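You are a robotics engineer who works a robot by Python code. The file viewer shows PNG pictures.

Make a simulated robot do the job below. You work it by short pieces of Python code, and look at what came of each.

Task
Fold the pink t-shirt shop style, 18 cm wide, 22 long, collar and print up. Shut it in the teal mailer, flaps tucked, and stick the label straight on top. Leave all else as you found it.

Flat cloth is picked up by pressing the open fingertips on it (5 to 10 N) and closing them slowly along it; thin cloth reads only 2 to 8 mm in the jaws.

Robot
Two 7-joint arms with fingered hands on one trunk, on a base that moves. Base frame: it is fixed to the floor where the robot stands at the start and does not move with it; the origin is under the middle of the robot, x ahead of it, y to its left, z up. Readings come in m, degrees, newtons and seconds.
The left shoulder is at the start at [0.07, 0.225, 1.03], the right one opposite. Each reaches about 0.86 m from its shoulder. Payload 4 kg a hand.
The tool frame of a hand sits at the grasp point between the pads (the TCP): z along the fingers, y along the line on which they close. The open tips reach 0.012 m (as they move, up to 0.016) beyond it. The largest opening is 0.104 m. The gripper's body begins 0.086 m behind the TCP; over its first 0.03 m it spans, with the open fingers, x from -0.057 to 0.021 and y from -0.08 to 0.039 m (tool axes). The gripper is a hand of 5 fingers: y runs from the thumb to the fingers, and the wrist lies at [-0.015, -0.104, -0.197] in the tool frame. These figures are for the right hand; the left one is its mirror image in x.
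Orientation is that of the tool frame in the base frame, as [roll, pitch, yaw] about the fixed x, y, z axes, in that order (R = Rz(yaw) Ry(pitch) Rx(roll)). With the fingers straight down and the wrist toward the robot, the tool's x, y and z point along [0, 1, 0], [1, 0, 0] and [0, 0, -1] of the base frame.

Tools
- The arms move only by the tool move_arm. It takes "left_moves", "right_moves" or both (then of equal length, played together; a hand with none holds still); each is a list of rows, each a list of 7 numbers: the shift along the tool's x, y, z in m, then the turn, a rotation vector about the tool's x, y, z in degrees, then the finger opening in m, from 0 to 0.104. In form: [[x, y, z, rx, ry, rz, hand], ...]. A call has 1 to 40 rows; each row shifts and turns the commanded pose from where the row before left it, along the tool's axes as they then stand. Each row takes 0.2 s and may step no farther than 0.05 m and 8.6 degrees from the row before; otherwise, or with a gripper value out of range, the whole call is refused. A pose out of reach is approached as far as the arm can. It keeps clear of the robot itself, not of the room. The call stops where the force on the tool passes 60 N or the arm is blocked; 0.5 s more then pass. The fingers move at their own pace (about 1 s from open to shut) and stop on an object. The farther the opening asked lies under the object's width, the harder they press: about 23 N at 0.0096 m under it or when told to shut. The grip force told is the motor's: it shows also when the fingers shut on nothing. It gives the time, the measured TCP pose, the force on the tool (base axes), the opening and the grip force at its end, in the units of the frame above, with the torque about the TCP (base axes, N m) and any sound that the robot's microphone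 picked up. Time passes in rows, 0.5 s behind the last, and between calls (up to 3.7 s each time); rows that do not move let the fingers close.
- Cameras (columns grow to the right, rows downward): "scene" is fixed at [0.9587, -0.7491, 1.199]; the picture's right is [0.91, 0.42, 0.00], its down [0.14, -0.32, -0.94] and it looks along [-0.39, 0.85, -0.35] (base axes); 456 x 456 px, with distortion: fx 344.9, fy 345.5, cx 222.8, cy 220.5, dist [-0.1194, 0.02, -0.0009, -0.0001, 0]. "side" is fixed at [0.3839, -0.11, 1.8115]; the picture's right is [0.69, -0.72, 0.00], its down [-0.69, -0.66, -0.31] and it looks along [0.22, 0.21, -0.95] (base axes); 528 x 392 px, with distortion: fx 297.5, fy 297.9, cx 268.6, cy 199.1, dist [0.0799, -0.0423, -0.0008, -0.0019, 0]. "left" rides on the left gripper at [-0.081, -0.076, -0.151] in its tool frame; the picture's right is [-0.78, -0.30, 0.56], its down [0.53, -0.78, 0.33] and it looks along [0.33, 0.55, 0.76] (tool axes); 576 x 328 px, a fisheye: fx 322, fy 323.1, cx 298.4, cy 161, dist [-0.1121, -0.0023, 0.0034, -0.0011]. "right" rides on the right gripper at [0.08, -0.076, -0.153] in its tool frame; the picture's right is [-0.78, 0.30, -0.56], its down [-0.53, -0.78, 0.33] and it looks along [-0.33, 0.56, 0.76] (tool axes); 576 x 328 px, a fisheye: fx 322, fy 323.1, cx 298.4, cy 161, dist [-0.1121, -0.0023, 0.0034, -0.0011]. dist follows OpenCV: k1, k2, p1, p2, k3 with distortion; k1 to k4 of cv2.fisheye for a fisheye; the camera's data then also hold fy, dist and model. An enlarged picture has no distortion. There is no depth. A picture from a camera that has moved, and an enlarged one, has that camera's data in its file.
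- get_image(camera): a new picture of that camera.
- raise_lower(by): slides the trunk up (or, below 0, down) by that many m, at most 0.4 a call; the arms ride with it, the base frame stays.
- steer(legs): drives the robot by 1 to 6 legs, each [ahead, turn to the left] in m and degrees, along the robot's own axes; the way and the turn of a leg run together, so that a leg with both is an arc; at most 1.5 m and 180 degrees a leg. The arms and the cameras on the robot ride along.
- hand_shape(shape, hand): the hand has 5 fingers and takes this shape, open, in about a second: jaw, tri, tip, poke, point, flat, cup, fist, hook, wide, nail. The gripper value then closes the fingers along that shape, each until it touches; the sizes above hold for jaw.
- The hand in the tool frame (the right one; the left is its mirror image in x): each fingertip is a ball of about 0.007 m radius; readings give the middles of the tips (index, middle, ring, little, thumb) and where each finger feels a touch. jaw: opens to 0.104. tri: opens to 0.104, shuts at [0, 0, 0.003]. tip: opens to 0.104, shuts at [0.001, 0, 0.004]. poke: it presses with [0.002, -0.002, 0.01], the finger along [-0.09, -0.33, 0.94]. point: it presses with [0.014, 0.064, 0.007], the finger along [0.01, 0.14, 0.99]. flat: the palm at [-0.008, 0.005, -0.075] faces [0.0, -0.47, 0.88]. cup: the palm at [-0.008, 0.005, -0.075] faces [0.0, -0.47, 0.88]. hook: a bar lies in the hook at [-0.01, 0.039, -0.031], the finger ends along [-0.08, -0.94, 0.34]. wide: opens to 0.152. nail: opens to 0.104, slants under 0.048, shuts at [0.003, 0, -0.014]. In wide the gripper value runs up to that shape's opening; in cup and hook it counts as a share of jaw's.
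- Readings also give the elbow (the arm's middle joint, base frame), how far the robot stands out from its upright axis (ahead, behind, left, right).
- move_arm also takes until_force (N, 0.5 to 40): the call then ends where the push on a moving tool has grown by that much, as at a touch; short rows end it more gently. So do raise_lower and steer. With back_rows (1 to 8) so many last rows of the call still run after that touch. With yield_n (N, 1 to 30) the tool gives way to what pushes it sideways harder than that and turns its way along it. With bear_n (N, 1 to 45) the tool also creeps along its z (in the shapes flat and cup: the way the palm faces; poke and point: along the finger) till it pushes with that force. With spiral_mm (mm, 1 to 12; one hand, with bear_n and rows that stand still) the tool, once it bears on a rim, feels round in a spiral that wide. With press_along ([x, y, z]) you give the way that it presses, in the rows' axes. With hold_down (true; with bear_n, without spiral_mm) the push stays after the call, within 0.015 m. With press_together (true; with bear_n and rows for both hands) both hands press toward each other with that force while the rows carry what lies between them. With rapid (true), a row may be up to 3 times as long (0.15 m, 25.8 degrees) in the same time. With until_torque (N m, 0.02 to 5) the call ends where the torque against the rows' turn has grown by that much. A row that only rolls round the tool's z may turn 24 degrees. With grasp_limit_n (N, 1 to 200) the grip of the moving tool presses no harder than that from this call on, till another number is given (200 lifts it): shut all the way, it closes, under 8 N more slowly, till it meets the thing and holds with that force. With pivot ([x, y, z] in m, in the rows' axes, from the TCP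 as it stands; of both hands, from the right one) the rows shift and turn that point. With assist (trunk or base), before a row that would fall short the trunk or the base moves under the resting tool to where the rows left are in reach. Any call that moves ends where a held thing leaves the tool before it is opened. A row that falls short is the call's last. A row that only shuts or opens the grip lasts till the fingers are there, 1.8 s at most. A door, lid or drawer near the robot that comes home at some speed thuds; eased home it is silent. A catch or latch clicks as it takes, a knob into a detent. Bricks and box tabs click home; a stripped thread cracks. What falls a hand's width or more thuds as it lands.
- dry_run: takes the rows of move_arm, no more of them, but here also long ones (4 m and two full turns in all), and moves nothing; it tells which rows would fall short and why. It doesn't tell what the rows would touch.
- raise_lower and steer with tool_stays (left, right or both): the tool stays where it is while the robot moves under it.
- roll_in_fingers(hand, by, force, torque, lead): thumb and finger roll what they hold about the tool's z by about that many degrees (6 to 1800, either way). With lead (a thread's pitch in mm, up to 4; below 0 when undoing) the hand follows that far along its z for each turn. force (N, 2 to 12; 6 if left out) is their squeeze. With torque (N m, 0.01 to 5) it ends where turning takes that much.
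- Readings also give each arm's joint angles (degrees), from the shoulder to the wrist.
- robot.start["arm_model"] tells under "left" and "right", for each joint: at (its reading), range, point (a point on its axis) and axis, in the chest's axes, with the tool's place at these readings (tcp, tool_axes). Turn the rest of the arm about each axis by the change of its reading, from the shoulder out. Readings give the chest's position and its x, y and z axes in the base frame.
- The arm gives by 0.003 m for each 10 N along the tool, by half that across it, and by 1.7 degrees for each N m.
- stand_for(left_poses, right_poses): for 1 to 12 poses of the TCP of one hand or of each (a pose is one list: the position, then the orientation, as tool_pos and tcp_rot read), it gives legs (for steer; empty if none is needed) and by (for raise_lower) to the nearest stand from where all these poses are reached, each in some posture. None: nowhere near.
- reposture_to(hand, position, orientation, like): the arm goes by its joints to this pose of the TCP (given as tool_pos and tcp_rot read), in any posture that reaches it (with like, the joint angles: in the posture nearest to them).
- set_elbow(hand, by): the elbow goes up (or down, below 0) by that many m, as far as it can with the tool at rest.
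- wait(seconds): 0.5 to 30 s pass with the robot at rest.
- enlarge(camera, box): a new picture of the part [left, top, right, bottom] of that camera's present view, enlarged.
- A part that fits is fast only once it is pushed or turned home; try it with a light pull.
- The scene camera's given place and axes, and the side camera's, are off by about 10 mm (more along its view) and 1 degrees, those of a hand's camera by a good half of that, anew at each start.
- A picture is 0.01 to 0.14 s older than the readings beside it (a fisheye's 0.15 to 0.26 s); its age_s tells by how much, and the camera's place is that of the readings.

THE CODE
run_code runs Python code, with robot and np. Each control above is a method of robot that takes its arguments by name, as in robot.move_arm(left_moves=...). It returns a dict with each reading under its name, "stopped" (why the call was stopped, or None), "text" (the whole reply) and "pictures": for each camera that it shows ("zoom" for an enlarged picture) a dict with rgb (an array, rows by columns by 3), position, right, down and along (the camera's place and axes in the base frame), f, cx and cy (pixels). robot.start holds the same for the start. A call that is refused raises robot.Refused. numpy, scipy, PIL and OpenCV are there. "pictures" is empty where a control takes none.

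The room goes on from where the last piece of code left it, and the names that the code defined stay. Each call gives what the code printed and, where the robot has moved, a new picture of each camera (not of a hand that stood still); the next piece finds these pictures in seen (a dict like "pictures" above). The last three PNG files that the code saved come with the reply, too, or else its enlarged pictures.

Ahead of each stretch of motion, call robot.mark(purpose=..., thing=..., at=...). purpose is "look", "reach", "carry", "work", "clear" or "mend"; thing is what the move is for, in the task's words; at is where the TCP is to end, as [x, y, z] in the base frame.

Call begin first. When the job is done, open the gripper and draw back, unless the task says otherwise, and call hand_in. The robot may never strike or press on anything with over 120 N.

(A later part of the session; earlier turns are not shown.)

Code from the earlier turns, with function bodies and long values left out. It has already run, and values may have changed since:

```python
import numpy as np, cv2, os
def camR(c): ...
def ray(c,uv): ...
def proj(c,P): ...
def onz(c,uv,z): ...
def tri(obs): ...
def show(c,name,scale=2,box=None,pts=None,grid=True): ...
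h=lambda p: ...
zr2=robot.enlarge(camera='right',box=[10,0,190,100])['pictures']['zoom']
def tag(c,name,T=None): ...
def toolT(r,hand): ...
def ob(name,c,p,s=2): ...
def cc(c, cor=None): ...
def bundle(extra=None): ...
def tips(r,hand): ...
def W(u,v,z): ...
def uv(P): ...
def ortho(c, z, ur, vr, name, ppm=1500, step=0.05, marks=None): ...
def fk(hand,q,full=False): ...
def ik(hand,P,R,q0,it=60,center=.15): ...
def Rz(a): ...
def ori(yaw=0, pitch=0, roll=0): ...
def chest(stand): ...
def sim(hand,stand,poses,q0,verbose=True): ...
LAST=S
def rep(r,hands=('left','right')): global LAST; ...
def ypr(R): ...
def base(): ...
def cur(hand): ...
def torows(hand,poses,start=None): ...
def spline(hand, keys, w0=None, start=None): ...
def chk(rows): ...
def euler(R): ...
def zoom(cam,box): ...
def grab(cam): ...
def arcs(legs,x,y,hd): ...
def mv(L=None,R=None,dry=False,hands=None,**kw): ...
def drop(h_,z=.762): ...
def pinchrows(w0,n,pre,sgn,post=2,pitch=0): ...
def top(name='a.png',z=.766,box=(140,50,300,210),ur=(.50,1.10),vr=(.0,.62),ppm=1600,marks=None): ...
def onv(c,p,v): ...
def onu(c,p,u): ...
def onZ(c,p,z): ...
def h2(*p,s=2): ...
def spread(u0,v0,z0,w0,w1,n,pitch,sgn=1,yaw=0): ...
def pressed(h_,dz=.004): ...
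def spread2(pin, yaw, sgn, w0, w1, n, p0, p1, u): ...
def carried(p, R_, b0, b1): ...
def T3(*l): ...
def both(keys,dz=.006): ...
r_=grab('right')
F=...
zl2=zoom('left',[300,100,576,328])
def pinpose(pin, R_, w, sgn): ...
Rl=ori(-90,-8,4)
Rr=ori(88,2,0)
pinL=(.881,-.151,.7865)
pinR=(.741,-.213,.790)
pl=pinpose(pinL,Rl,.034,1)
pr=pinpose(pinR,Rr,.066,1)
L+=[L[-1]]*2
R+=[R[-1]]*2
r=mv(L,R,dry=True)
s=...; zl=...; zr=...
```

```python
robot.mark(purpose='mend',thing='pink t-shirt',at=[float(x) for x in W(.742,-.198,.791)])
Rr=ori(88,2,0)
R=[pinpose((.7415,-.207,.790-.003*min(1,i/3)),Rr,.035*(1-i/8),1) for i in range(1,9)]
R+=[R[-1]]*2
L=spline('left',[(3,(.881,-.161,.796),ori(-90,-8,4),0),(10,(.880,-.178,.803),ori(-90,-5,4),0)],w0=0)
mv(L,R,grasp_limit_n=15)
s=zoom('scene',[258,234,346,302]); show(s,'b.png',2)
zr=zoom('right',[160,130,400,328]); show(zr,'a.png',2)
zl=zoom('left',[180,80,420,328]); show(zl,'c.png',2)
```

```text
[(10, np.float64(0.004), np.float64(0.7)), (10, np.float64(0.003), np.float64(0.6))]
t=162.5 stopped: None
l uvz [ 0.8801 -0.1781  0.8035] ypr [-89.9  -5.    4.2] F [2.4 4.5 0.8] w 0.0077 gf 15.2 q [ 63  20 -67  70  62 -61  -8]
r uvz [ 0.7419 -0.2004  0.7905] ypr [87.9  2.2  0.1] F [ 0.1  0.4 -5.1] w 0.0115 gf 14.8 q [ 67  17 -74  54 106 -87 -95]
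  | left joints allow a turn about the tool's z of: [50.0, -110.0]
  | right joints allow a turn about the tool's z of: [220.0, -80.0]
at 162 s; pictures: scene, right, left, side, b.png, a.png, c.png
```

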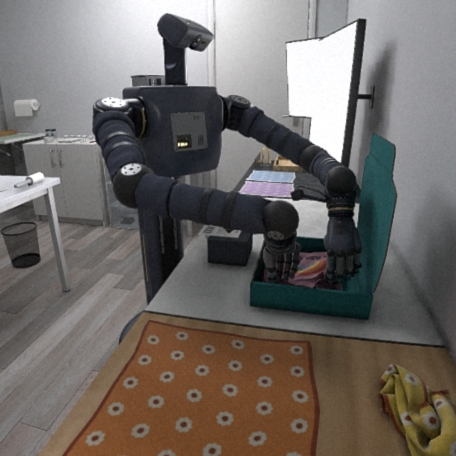

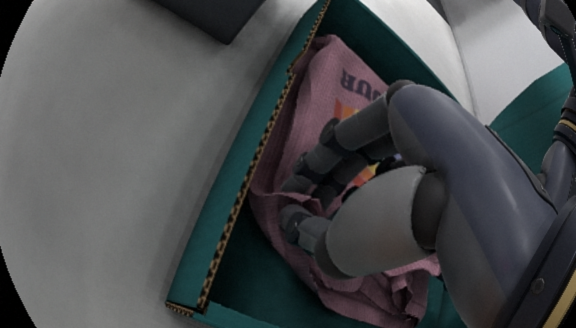

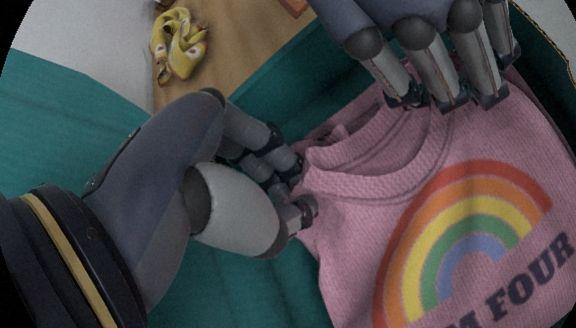

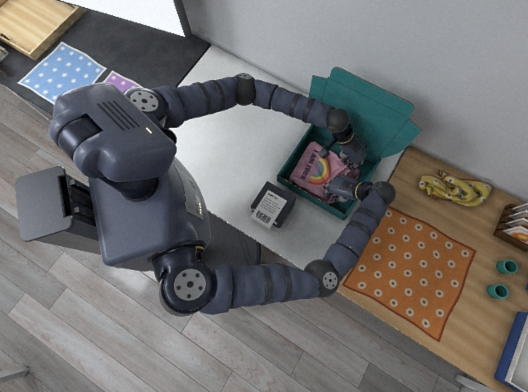

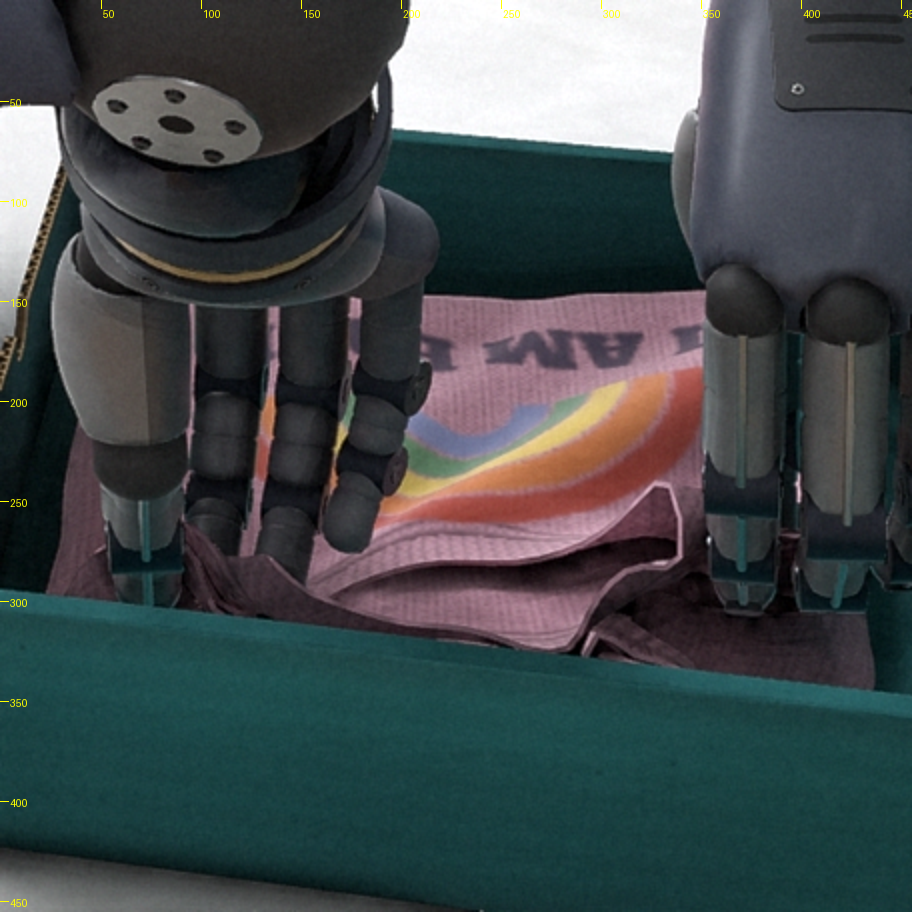

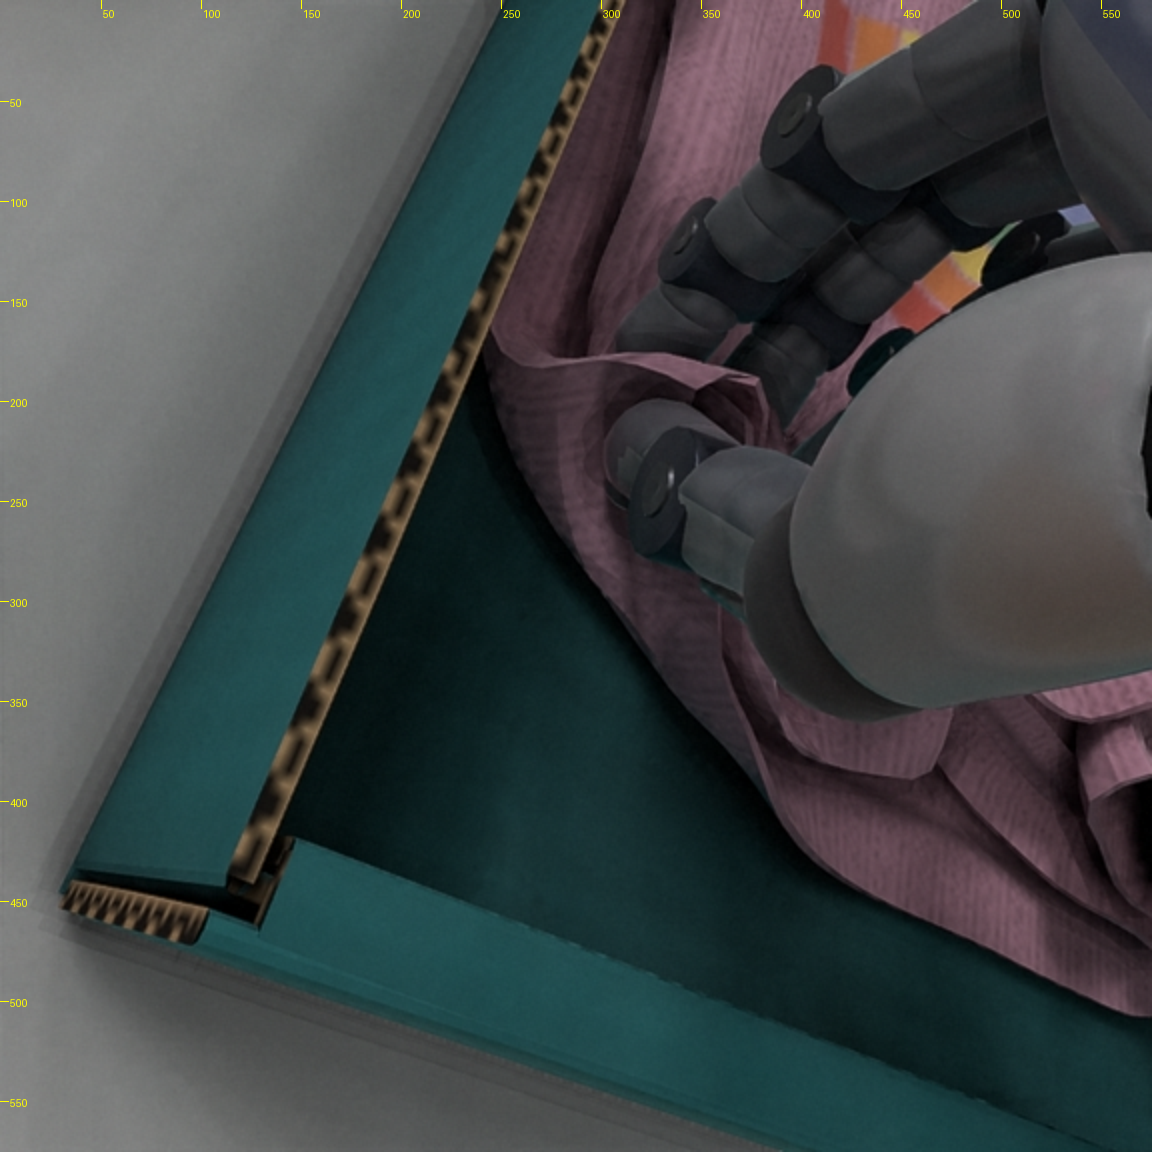

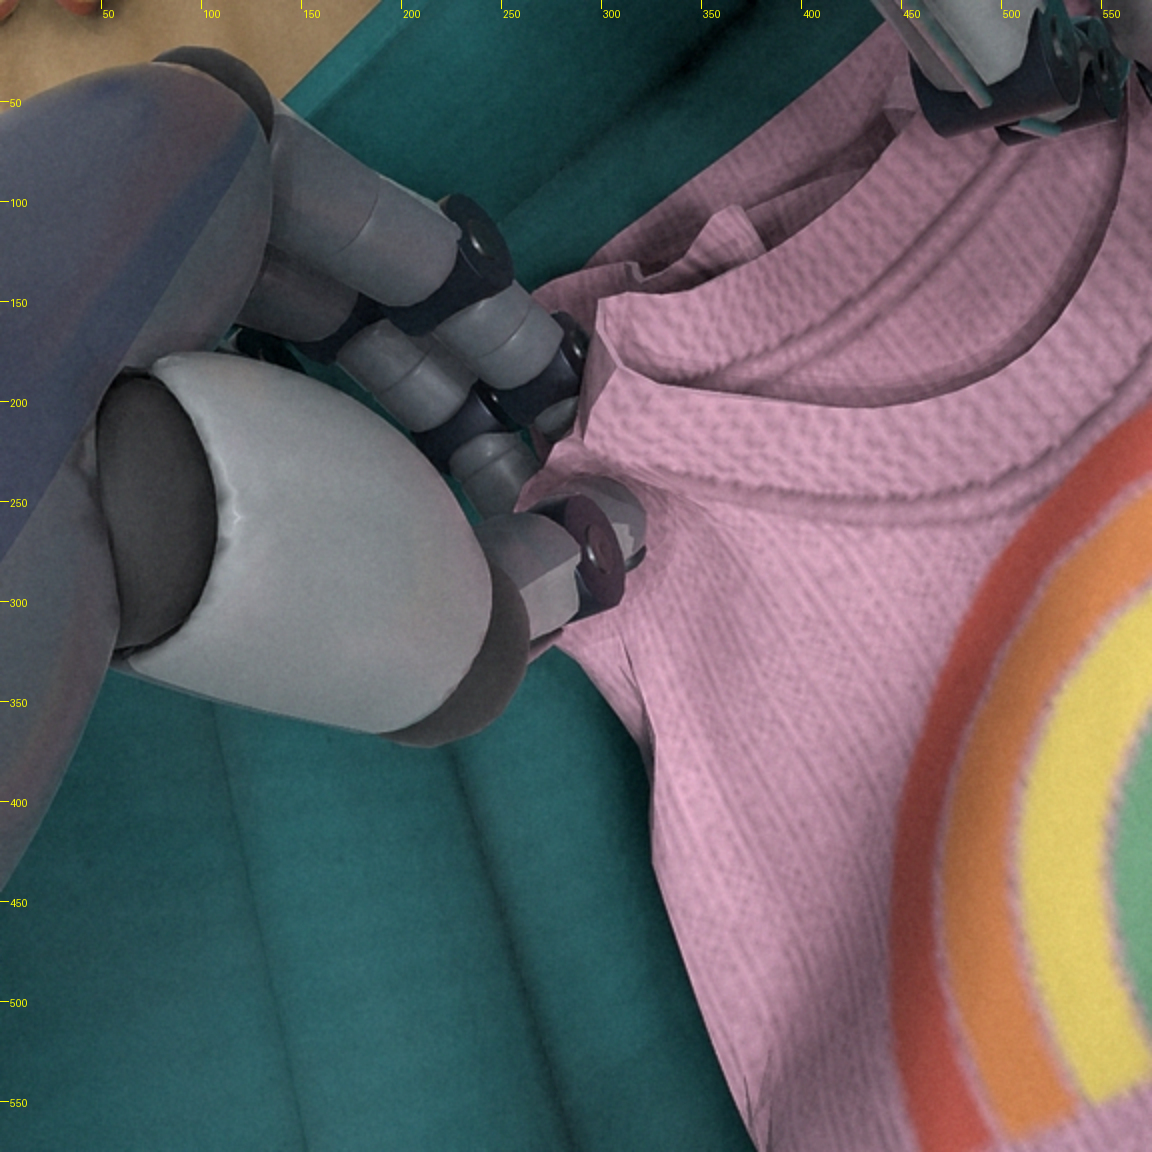

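```python
b=zoom('side',[260,100,380,220]); ortho(b,.78,(.66,.98),(-.29,.05),'c.png',ppm=3000,step=.02)
robot.mark(purpose='mend',thing='pink t-shirt',at=[float(x) for x in W(.731,-.219,.795)])
R=spline('right',[(3,(.739,-.204,.799),ori(88,-2,0),0),(10,(.731,-.219,.797),ori(88,-12,0),0)],w0=0)
L=spline('left',[(3,(.880,-.186,.807),ori(-90,-2,4),0),(10,(.879,-.211,.803),ori(-90,7,4),0)],w0=0)
r=mv(L,R,dry=True)
if 'every row' in r['text']:
    mv(L,R)
    b=zoom('side',[260,100,380,220]); ortho(b,.78,(.66,.98),(-.29,.05),'a.png',ppm=3000,step=.02)
    zr=zoom('right',[160,130,400,328]); show(zr,'b.png',2)
```

```text
[(10, np.float64(0.004), np.float64(1.5)), (10, np.float64(0.004), np.float64(1.4))]
every row is in reach
left fingertips at the last pose, as now bent (base frame): [[0.9, -0.041, 0.8], [0.916, -0.036, 0.802], [0.931, -0.028, 0.805], [0.945, -0.025, 0.819], [0.901, -0.026, 0.803]]
right fingertips at the last pose, as now bent (base frame): [[0.751, -0.056, 0.792], [0.768, -0.053, 0.792], [0.786, -0.054, 0.794], [0.799, -0.047, 0.807], [0.758, -0.071, 0.798]]
[(10, np.float64(0.004), np.float64(1.5)), (10, np.float64(0.004), np.float64(1.4))]
t=164.9 stopped: None
l uvz [ 0.8794 -0.2113  0.8024] ypr [-89.9   6.8   3.8] F [2.  4.6 2.9] w 0.0077 gf 15.1 q [ 60  20 -65  70  62 -48 -10]
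r uvz [ 0.731  -0.2185  0.7975] ypr [ 87.9 -12.2   0.2] F [-0.4 -0.7 -5.7] w 0.0074 gf 14.3 q [ 71  20 -80  66  97 -83 -85]
  | left joints allow a turn about the tool's z of: [50.0, -90.0]
  | right joints allow a turn about the tool's z of: [170.0, -90.0]
at 165 s; pictures: scene, right, left, side, c.png, a.png, b.png
```

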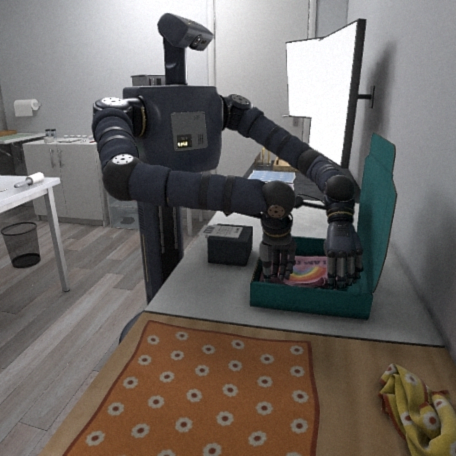

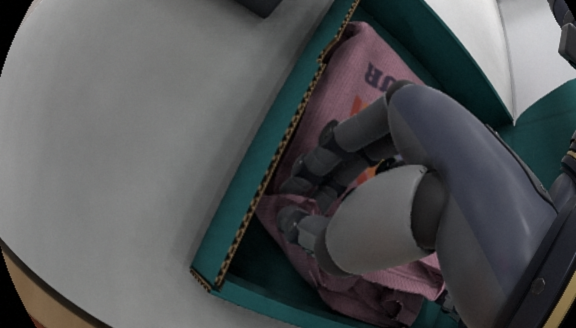

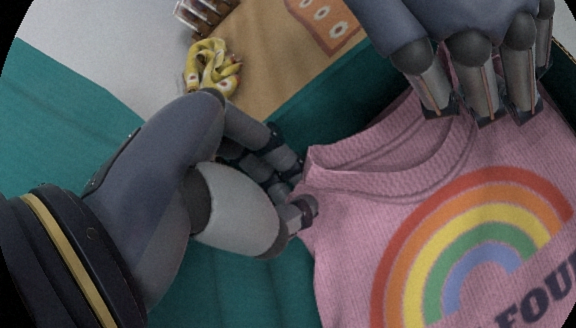

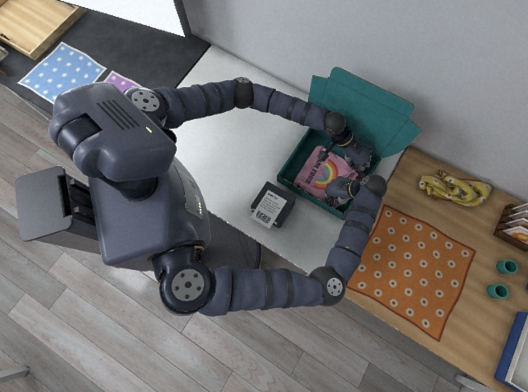

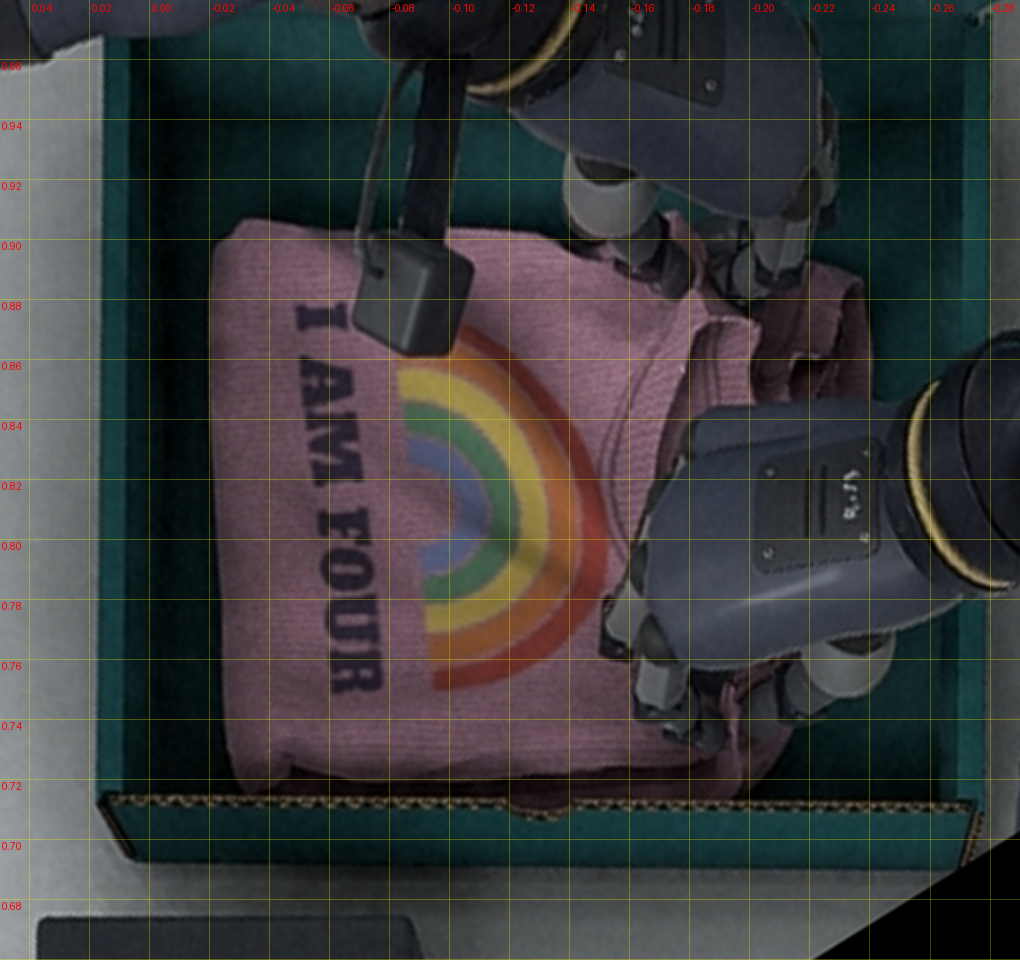

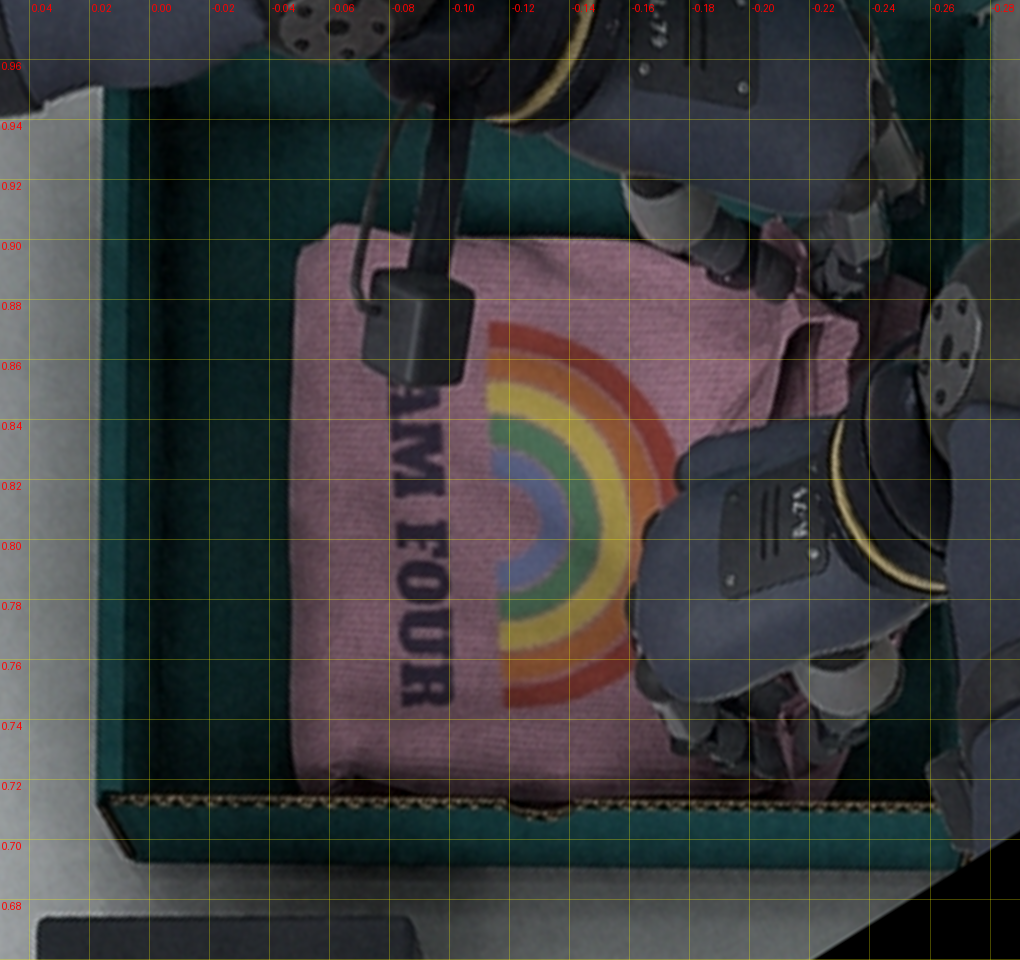

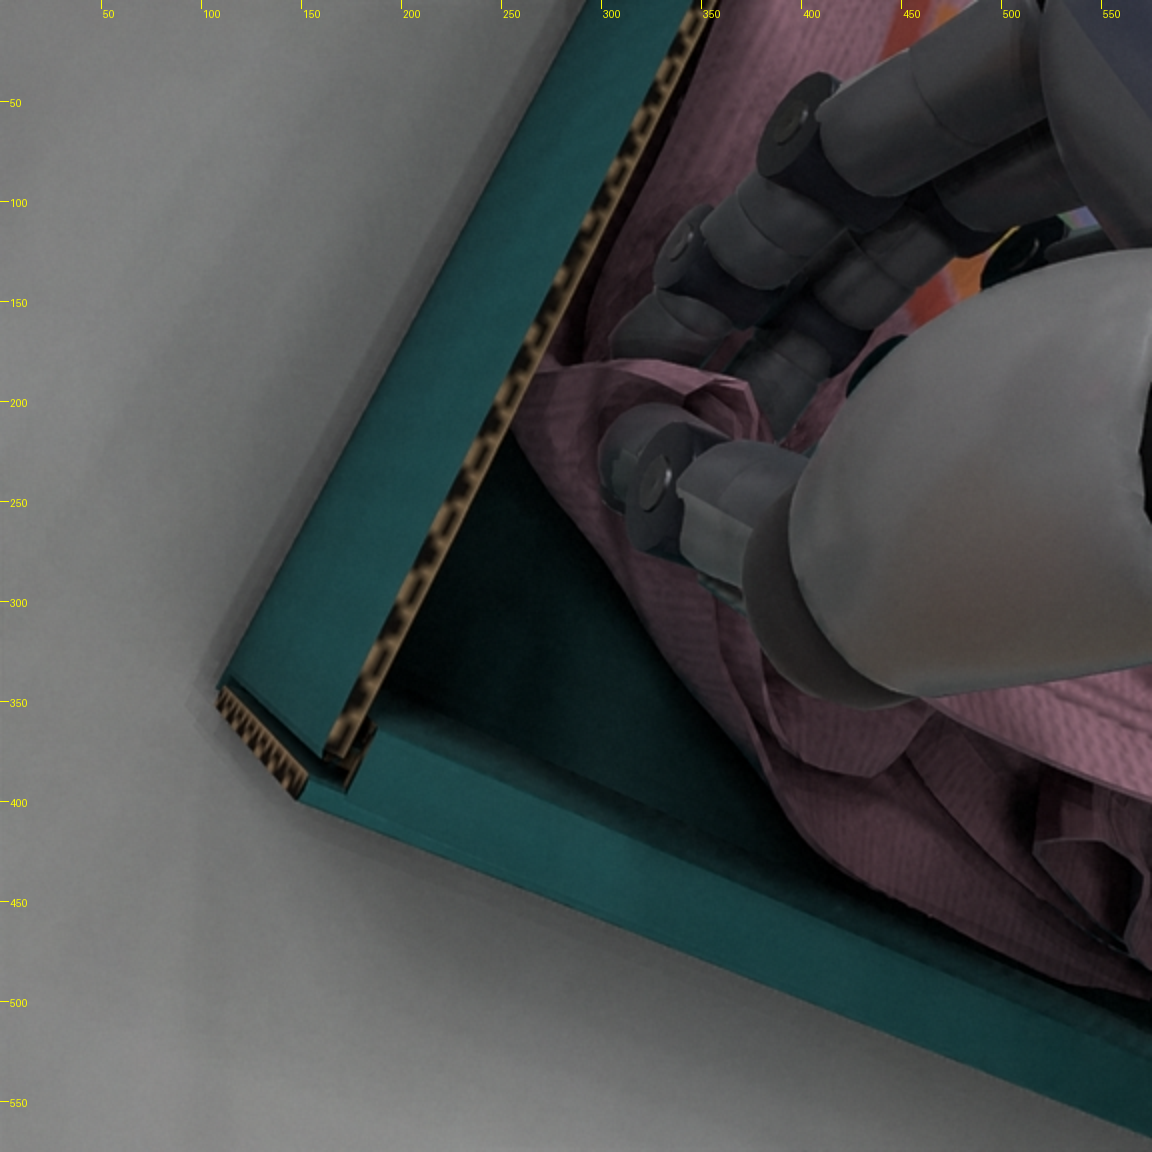

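```python
robot.mark(purpose='mend',thing='pink t-shirt',at=[float(x) for x in W(.75,-.13,.783)])
L=spline('left',[(3,(.879,-.206,.795),ori(-90,5,4),.022),(6,(.878,-.204,.835),ori(-90,3,3),.028),(10,(.866,-.135,.83),ori(-90,0,2),.066),(14,(.864,-.128,.787),ori(-90,0,1),.07),(16,(.864,-.128,.783),ori(-90,0,1),.07)],w0=.008)
R=spline('right',[(3,(.731,-.214,.792),ori(88,-10,0),.022),(6,(.733,-.212,.835),ori(88,-6,0),.028),(10,(.744,-.137,.83),ori(90,0,0),.066),(14,(.746,-.130,.787),ori(90,0,0),.07),(16,(.746,-.130,.783),ori(90,0,0),.07)],w0=.008)
r=mv(L,R,dry=True)
if 'every row' in r['text']:
    mv(L,R)
    b=zoom('side',[260,100,380,220]); ortho(b,.78,(.66,.98),(-.29,.05),'a.png',ppm=3000,step=.02)
    zr=zoom('right',[160,130,400,328]); show(zr,'b.png',2)
    print(LAST['text'])
```

```text
[(16, np.float64(0.024), np.float64(1.0)), (16, np.float64(0.025), np.float64(2.1))]
every row is in reach
left fingertips at the last pose, as now bent (base frame): [[0.868, 0.038, 0.779], [0.885, 0.043, 0.781], [0.9, 0.05, 0.784], [0.915, 0.052, 0.796], [0.87, 0.053, 0.783]]
right fingertips at the last pose, as now bent (base frame): [[0.748, 0.034, 0.778], [0.765, 0.037, 0.779], [0.782, 0.035, 0.782], [0.796, 0.04, 0.794], [0.755, 0.018, 0.781]]
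[(16, np.float64(0.024), np.float64(1.0)), (16, np.float64(0.025), np.float64(2.1))]
t=168.7 stopped: None
l uvz [ 0.8641 -0.128   0.784 ] ypr [-90.2  -0.1   1.1] F [2.2 3.  6.5] w 0.0694 gf 0.0 q [ 56  30 -65  84  63 -55  -6]
r uvz [ 0.7455 -0.13    0.7833] ypr [90.1 -0.  -0.3] F [ 0.4 -2.4 -3.4] w 0.0717 gf 0.0 q [ 66  15 -77  65 103 -81 -86]
  | left joints allow a turn about the tool's z of: [80.0, -100.0]
  | right joints allow a turn about the tool's z of: [170.0, -90.0]
clock: 168.7
left_tool_pos: [0.8721, 0.0499, 0.784]
left_tcp_rot: [-179.9, -1.1, 11.5]
left_contact_force: [1.5, 3.4, 6.5]
left_moment: [-0.4, 0.09, 0.0]
left_grip_width: 0.0694
left_gripper_force: 0.0
left_shape: jaw
left_fingertips: [[-0.0062, 0.0417, 0.0035], [0.0109, 0.042, 0.0042], [0.0265, 0.043, 0.0006], [0.0427, 0.0441, -0.0126], [0.0004, -0.0436, 0.0032]]
left_joint angles: [55.6, 30.3, -65.1, 83.7, 62.7, -55.2, -5.7]
left_elbow: [0.759, 0.447, 0.981]
right_tool_pos: [0.7564, 0.0239, 0.7833]
right_tcp_rot: [180.0, 0.3, -168.2]
right_contact_force: [0.9, -2.3, -3.4]
right_moment: [0.49, 0.18, 0.17]
right_grip_width: 0.0717
right_gripper_force: 0.0
right_shape: jaw
right_fingertips: [[0.0061, 0.0425, 0.0037], [-0.0109, 0.0412, 0.0039], [-0.0283, 0.0419, 0.0006], [-0.0437, 0.0444, -0.0138], [0.0001, -0.0427, 0.0027]]
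right_joint angles: [65.9, 14.9, -76.9, 64.9, 103.2, -81.0, -85.5]
right_elbow: [0.496, -0.168, 1.011]
left joints allow a turn about the tool's z of: [80.0, -100.0]
right joints allow a turn about the tool's z of: [170.0, -90.0]
trunk travel left (down, up): [-0.635, 0.305]
robot x, y, heading: [0.306, 0.2602, -27.4]
stands out: [0.67, 0.27, 0.46, 0.37]
chest position: [0.3042, 0.2599, 1.1396]
chest axes: [[0.8875, -0.4608, 0.0003], [0.4608, 0.8875, 0.0], [-0.0002, 0.0001, 1.0]]
at 169 s; pictures: scene, right, left, side, a.png, b.png
```

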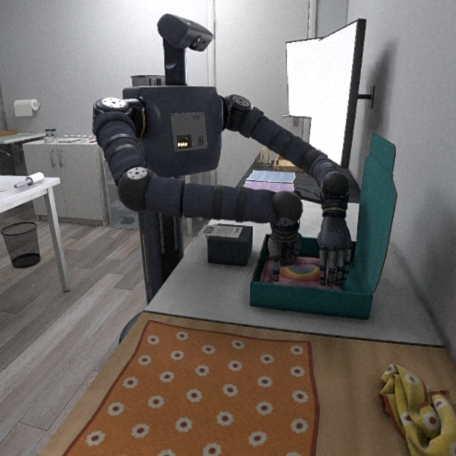

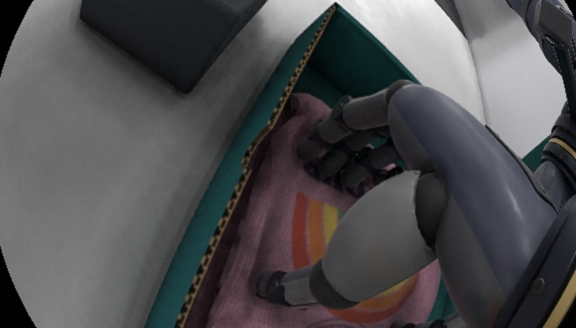

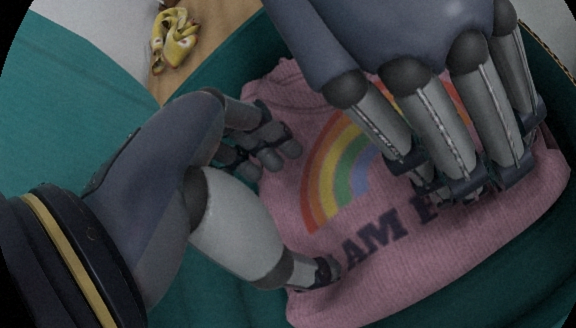

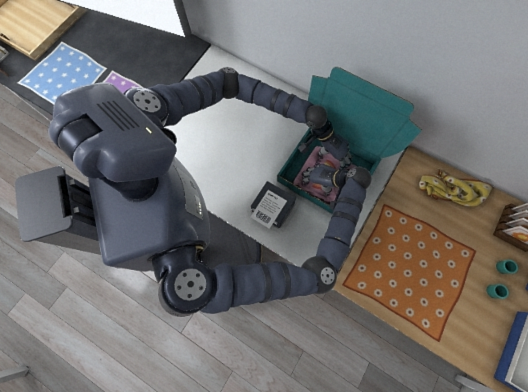

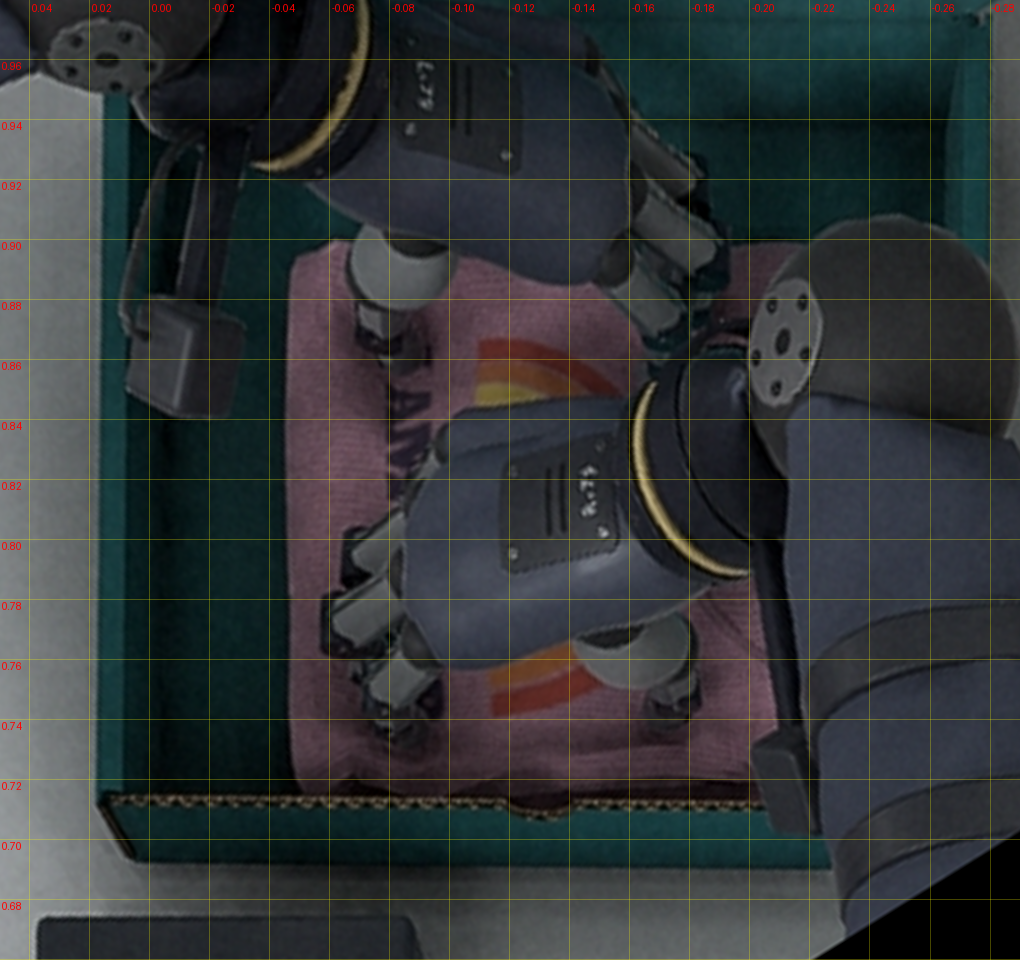

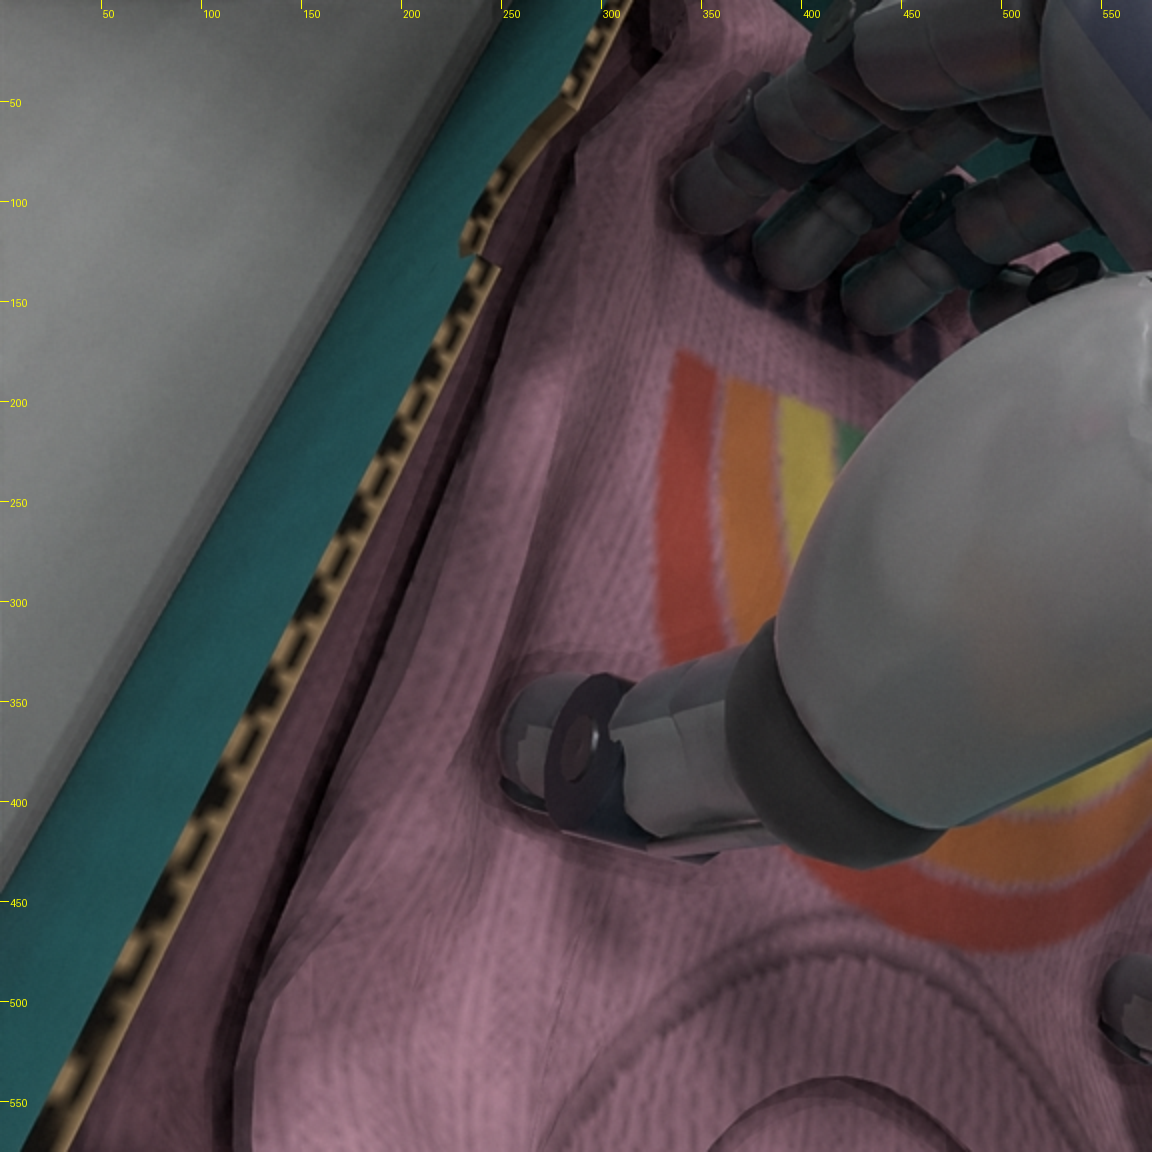

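```python
robot.mark(purpose='mend',thing='pink t-shirt',at=[float(x) for x in W(.76,-.093,.781)])
d=np.array([.014,.037,0])
pl=np.array([.864,-.128,.781]); pr=np.array([.746,-.130,.7805])
sl=(np.array([.864,-.128,.783]),cur('left')[1]); sr=(np.array([.7455,-.130,.783]),cur('right')[1])
L=spline('left',[(2,pl,ori(-90,0,1),.07),(11,pl+d,ori(-90,0,1),.07)],w0=.07,start=sl)
R=spline('right',[(2,pr,ori(90,0,0),.07),(11,pr+d,ori(90,0,0),.07)],w0=.07,start=sr)
mv(torows('left',L,sl),torows('right',R,sr))
b=zoom('side',[260,100,380,220]); ortho(b,.78,(.66,.98),(-.29,.05),'a.png',ppm=3000,step=.02)
zr=zoom('right',[100,230,400,328]); show(zr,'b.png',2)
s=zoom('scene',[258,234,346,302]); show(s,'c.png',2)
```

```text
[(11, np.float64(0.008), np.float64(0.2)), (11, np.float64(0.008), np.float64(0.2))]
t=171.4 stopped: None
l uvz [ 0.8773 -0.0916  0.7827] ypr [-89.8   0.2   1.1] F [-0.3  1.   7.4] w 0.0685 gf 0.0 q [ 54  36 -65  88  65 -54  -7]
r uvz [ 0.7601 -0.0943  0.7823] ypr [90.  -0.   0.1] F [-0.3 -3.5 -2.3] w 0.0714 gf 0.0 q [ 66  10 -77  64 102 -80 -82]
  | left joints allow a turn about the tool's z of: [100.0, -100.0]
  | right joints allow a turn about the tool's z of: [210.0, -90.0]
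at 171 s; pictures: scene, right, left, side, a.png, b.png, c.png
```

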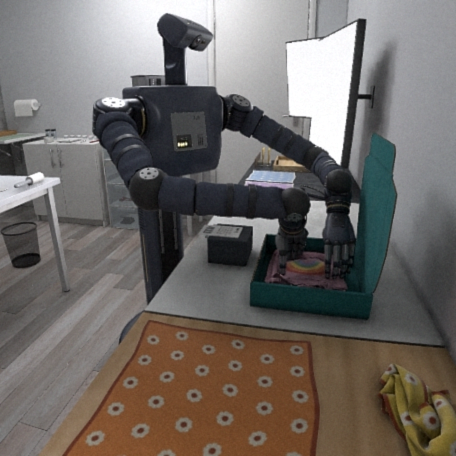

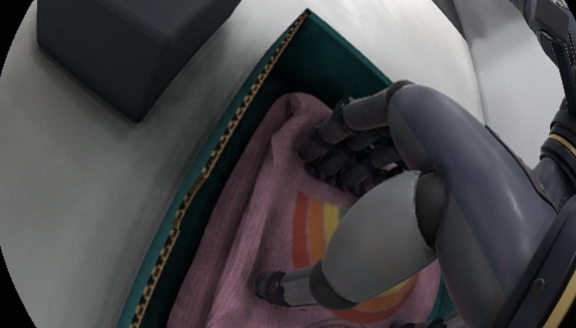

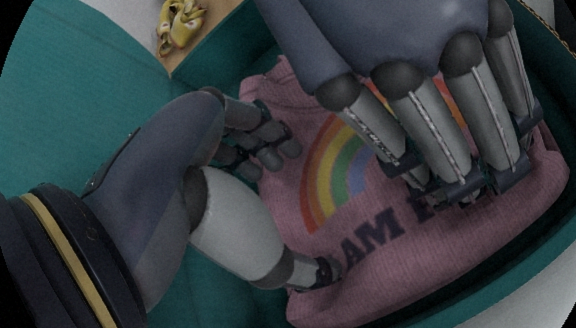

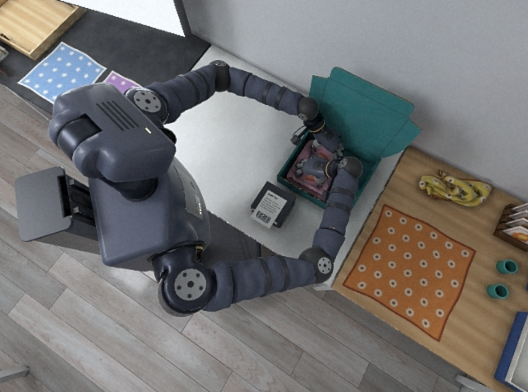

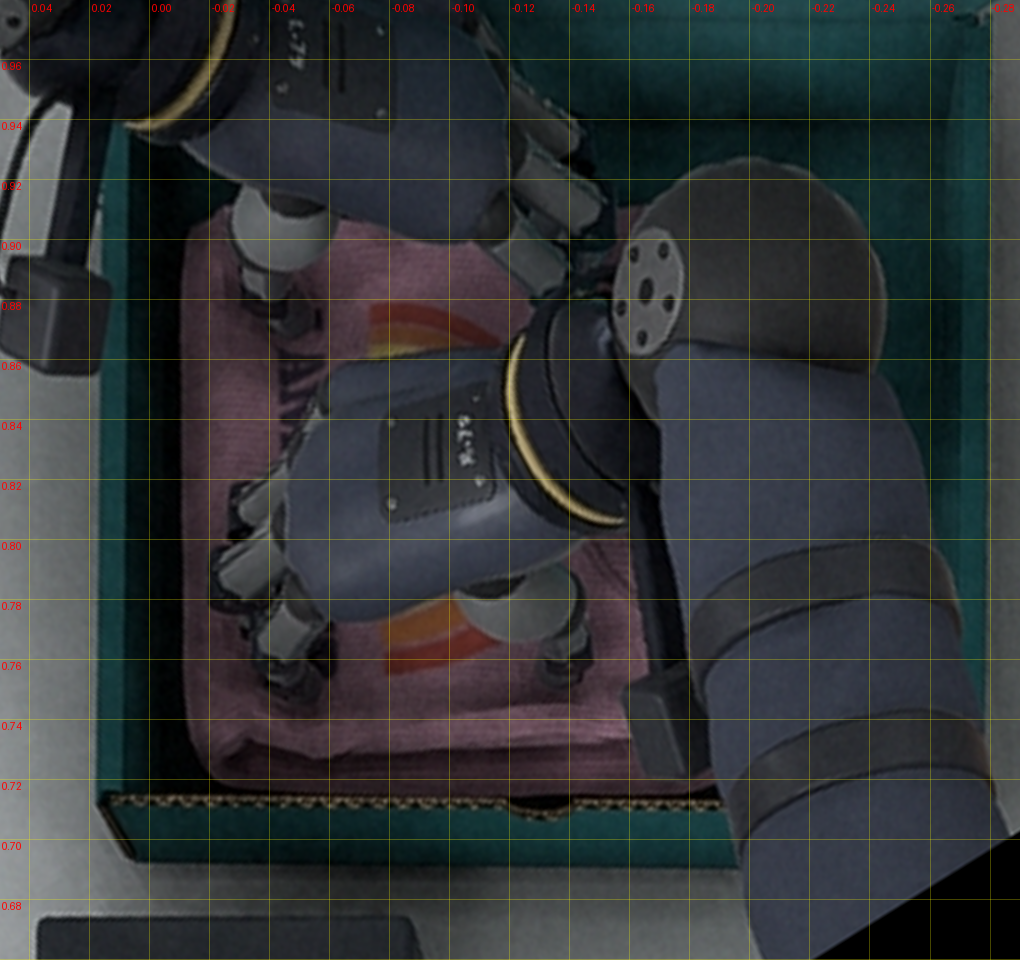

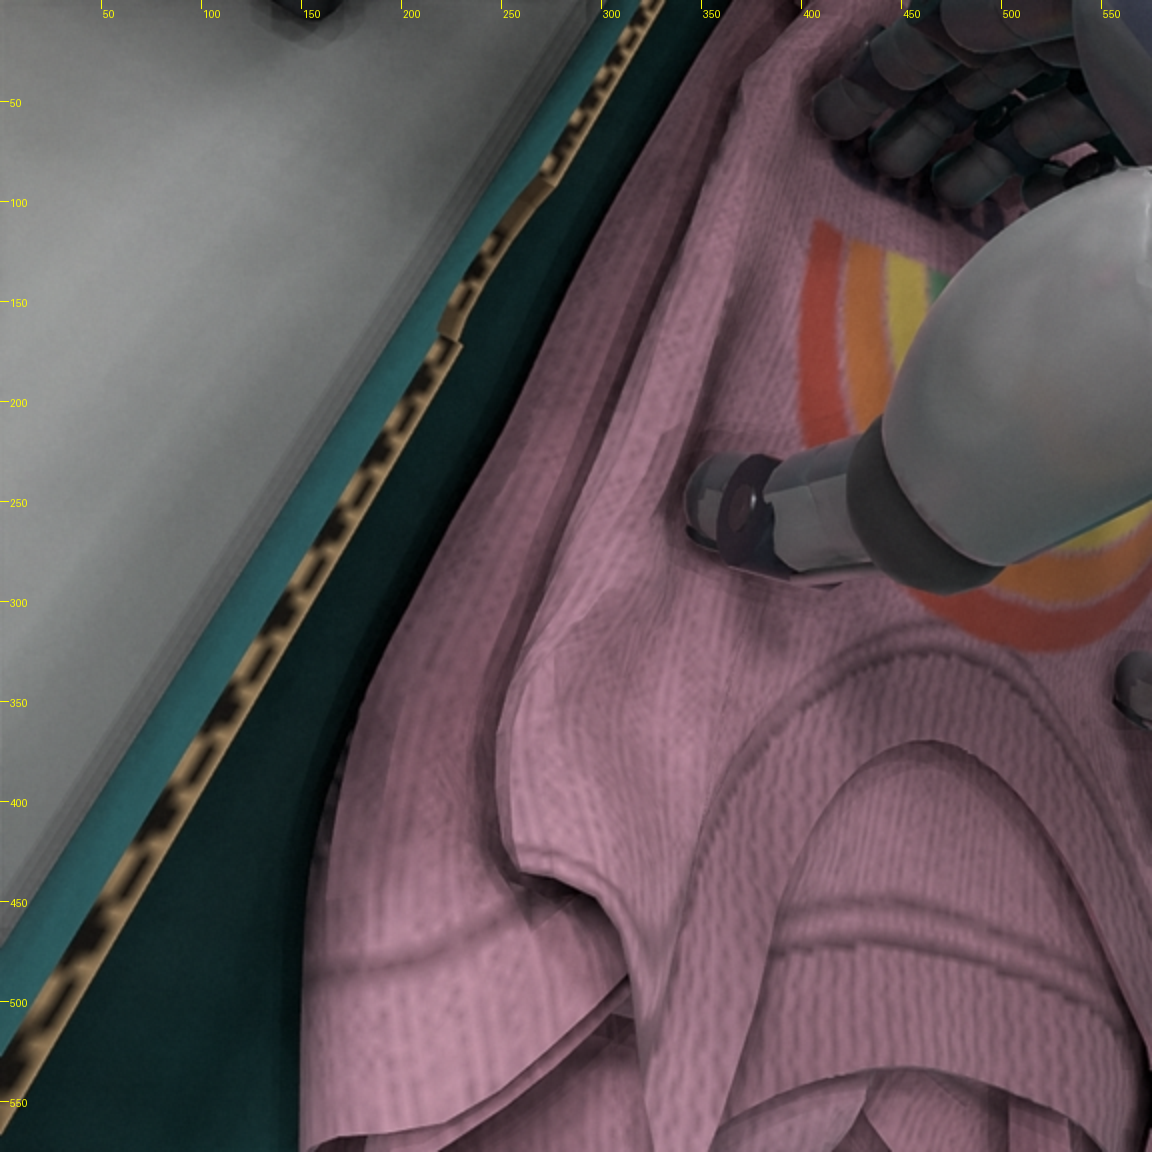

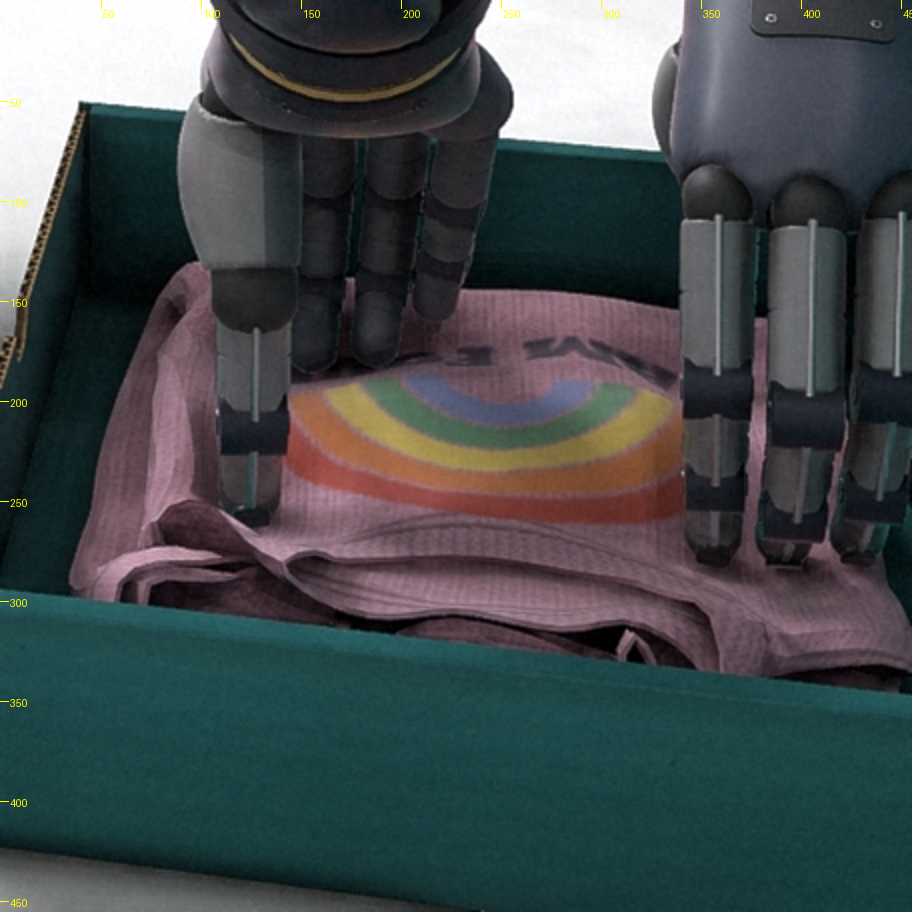

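```python
robot.mark(purpose='mend',thing='pink t-shirt',at=[float(x) for x in W(.748,-.19,.84)])
sl=pressed('left',.0017); sr=pressed('right',.0018)
L=spline('left',[(3,(.877,-.096,.812),ori(-90,0,2),.068),(9,(.884,-.175,.835),ori(-90,-6,5),.036)],w0=.07,start=sl)
R=spline('right',[(3,(.759,-.098,.815),ori(90,0,0),.068),(9,(.748,-.19,.845),ori(88,0,0),.036)],w0=.07,start=sr)
mv(torows('left',L,sl),torows('right',R,sr))
b=zoom('side',[260,100,380,220]); ortho(b,.78,(.66,.98),(-.29,.05),'a.png',ppm=3000,step=.02)
zr=zoom('right',[160,170,380,328]); show(zr,'b.png',2)
s=zoom('scene',[258,234,346,302]); zl=zoom('left',[240,60,460,280]); show(zl,'c.png',2)
```

```text
[(9, np.float64(0.02), np.float64(1.7)), (9, np.float64(0.024), np.float64(0.5))]
t=173.8 stopped: None
l uvz [ 0.8845 -0.1733  0.835 ] ypr [-89.9  -6.    4.6] F [1.2 3.2 1.6] w 0.0352 gf 0.0 q [ 66  20 -67  72  63 -65  -7]
r uvz [ 0.7479 -0.1885  0.8454] ypr [87.7 -0.   0. ] F [ 1.2 -2.3 -6.7] w 0.033 gf 0.1 q [ 72  18 -74  61 108 -88 -87]
  | left joints allow a turn about the tool's z of: [50.0, -90.0]
  | right joints allow a turn about the tool's z of: [210.0, -90.0]
at 174 s; pictures: scene, right, left, side, a.png, b.png, c.png
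```

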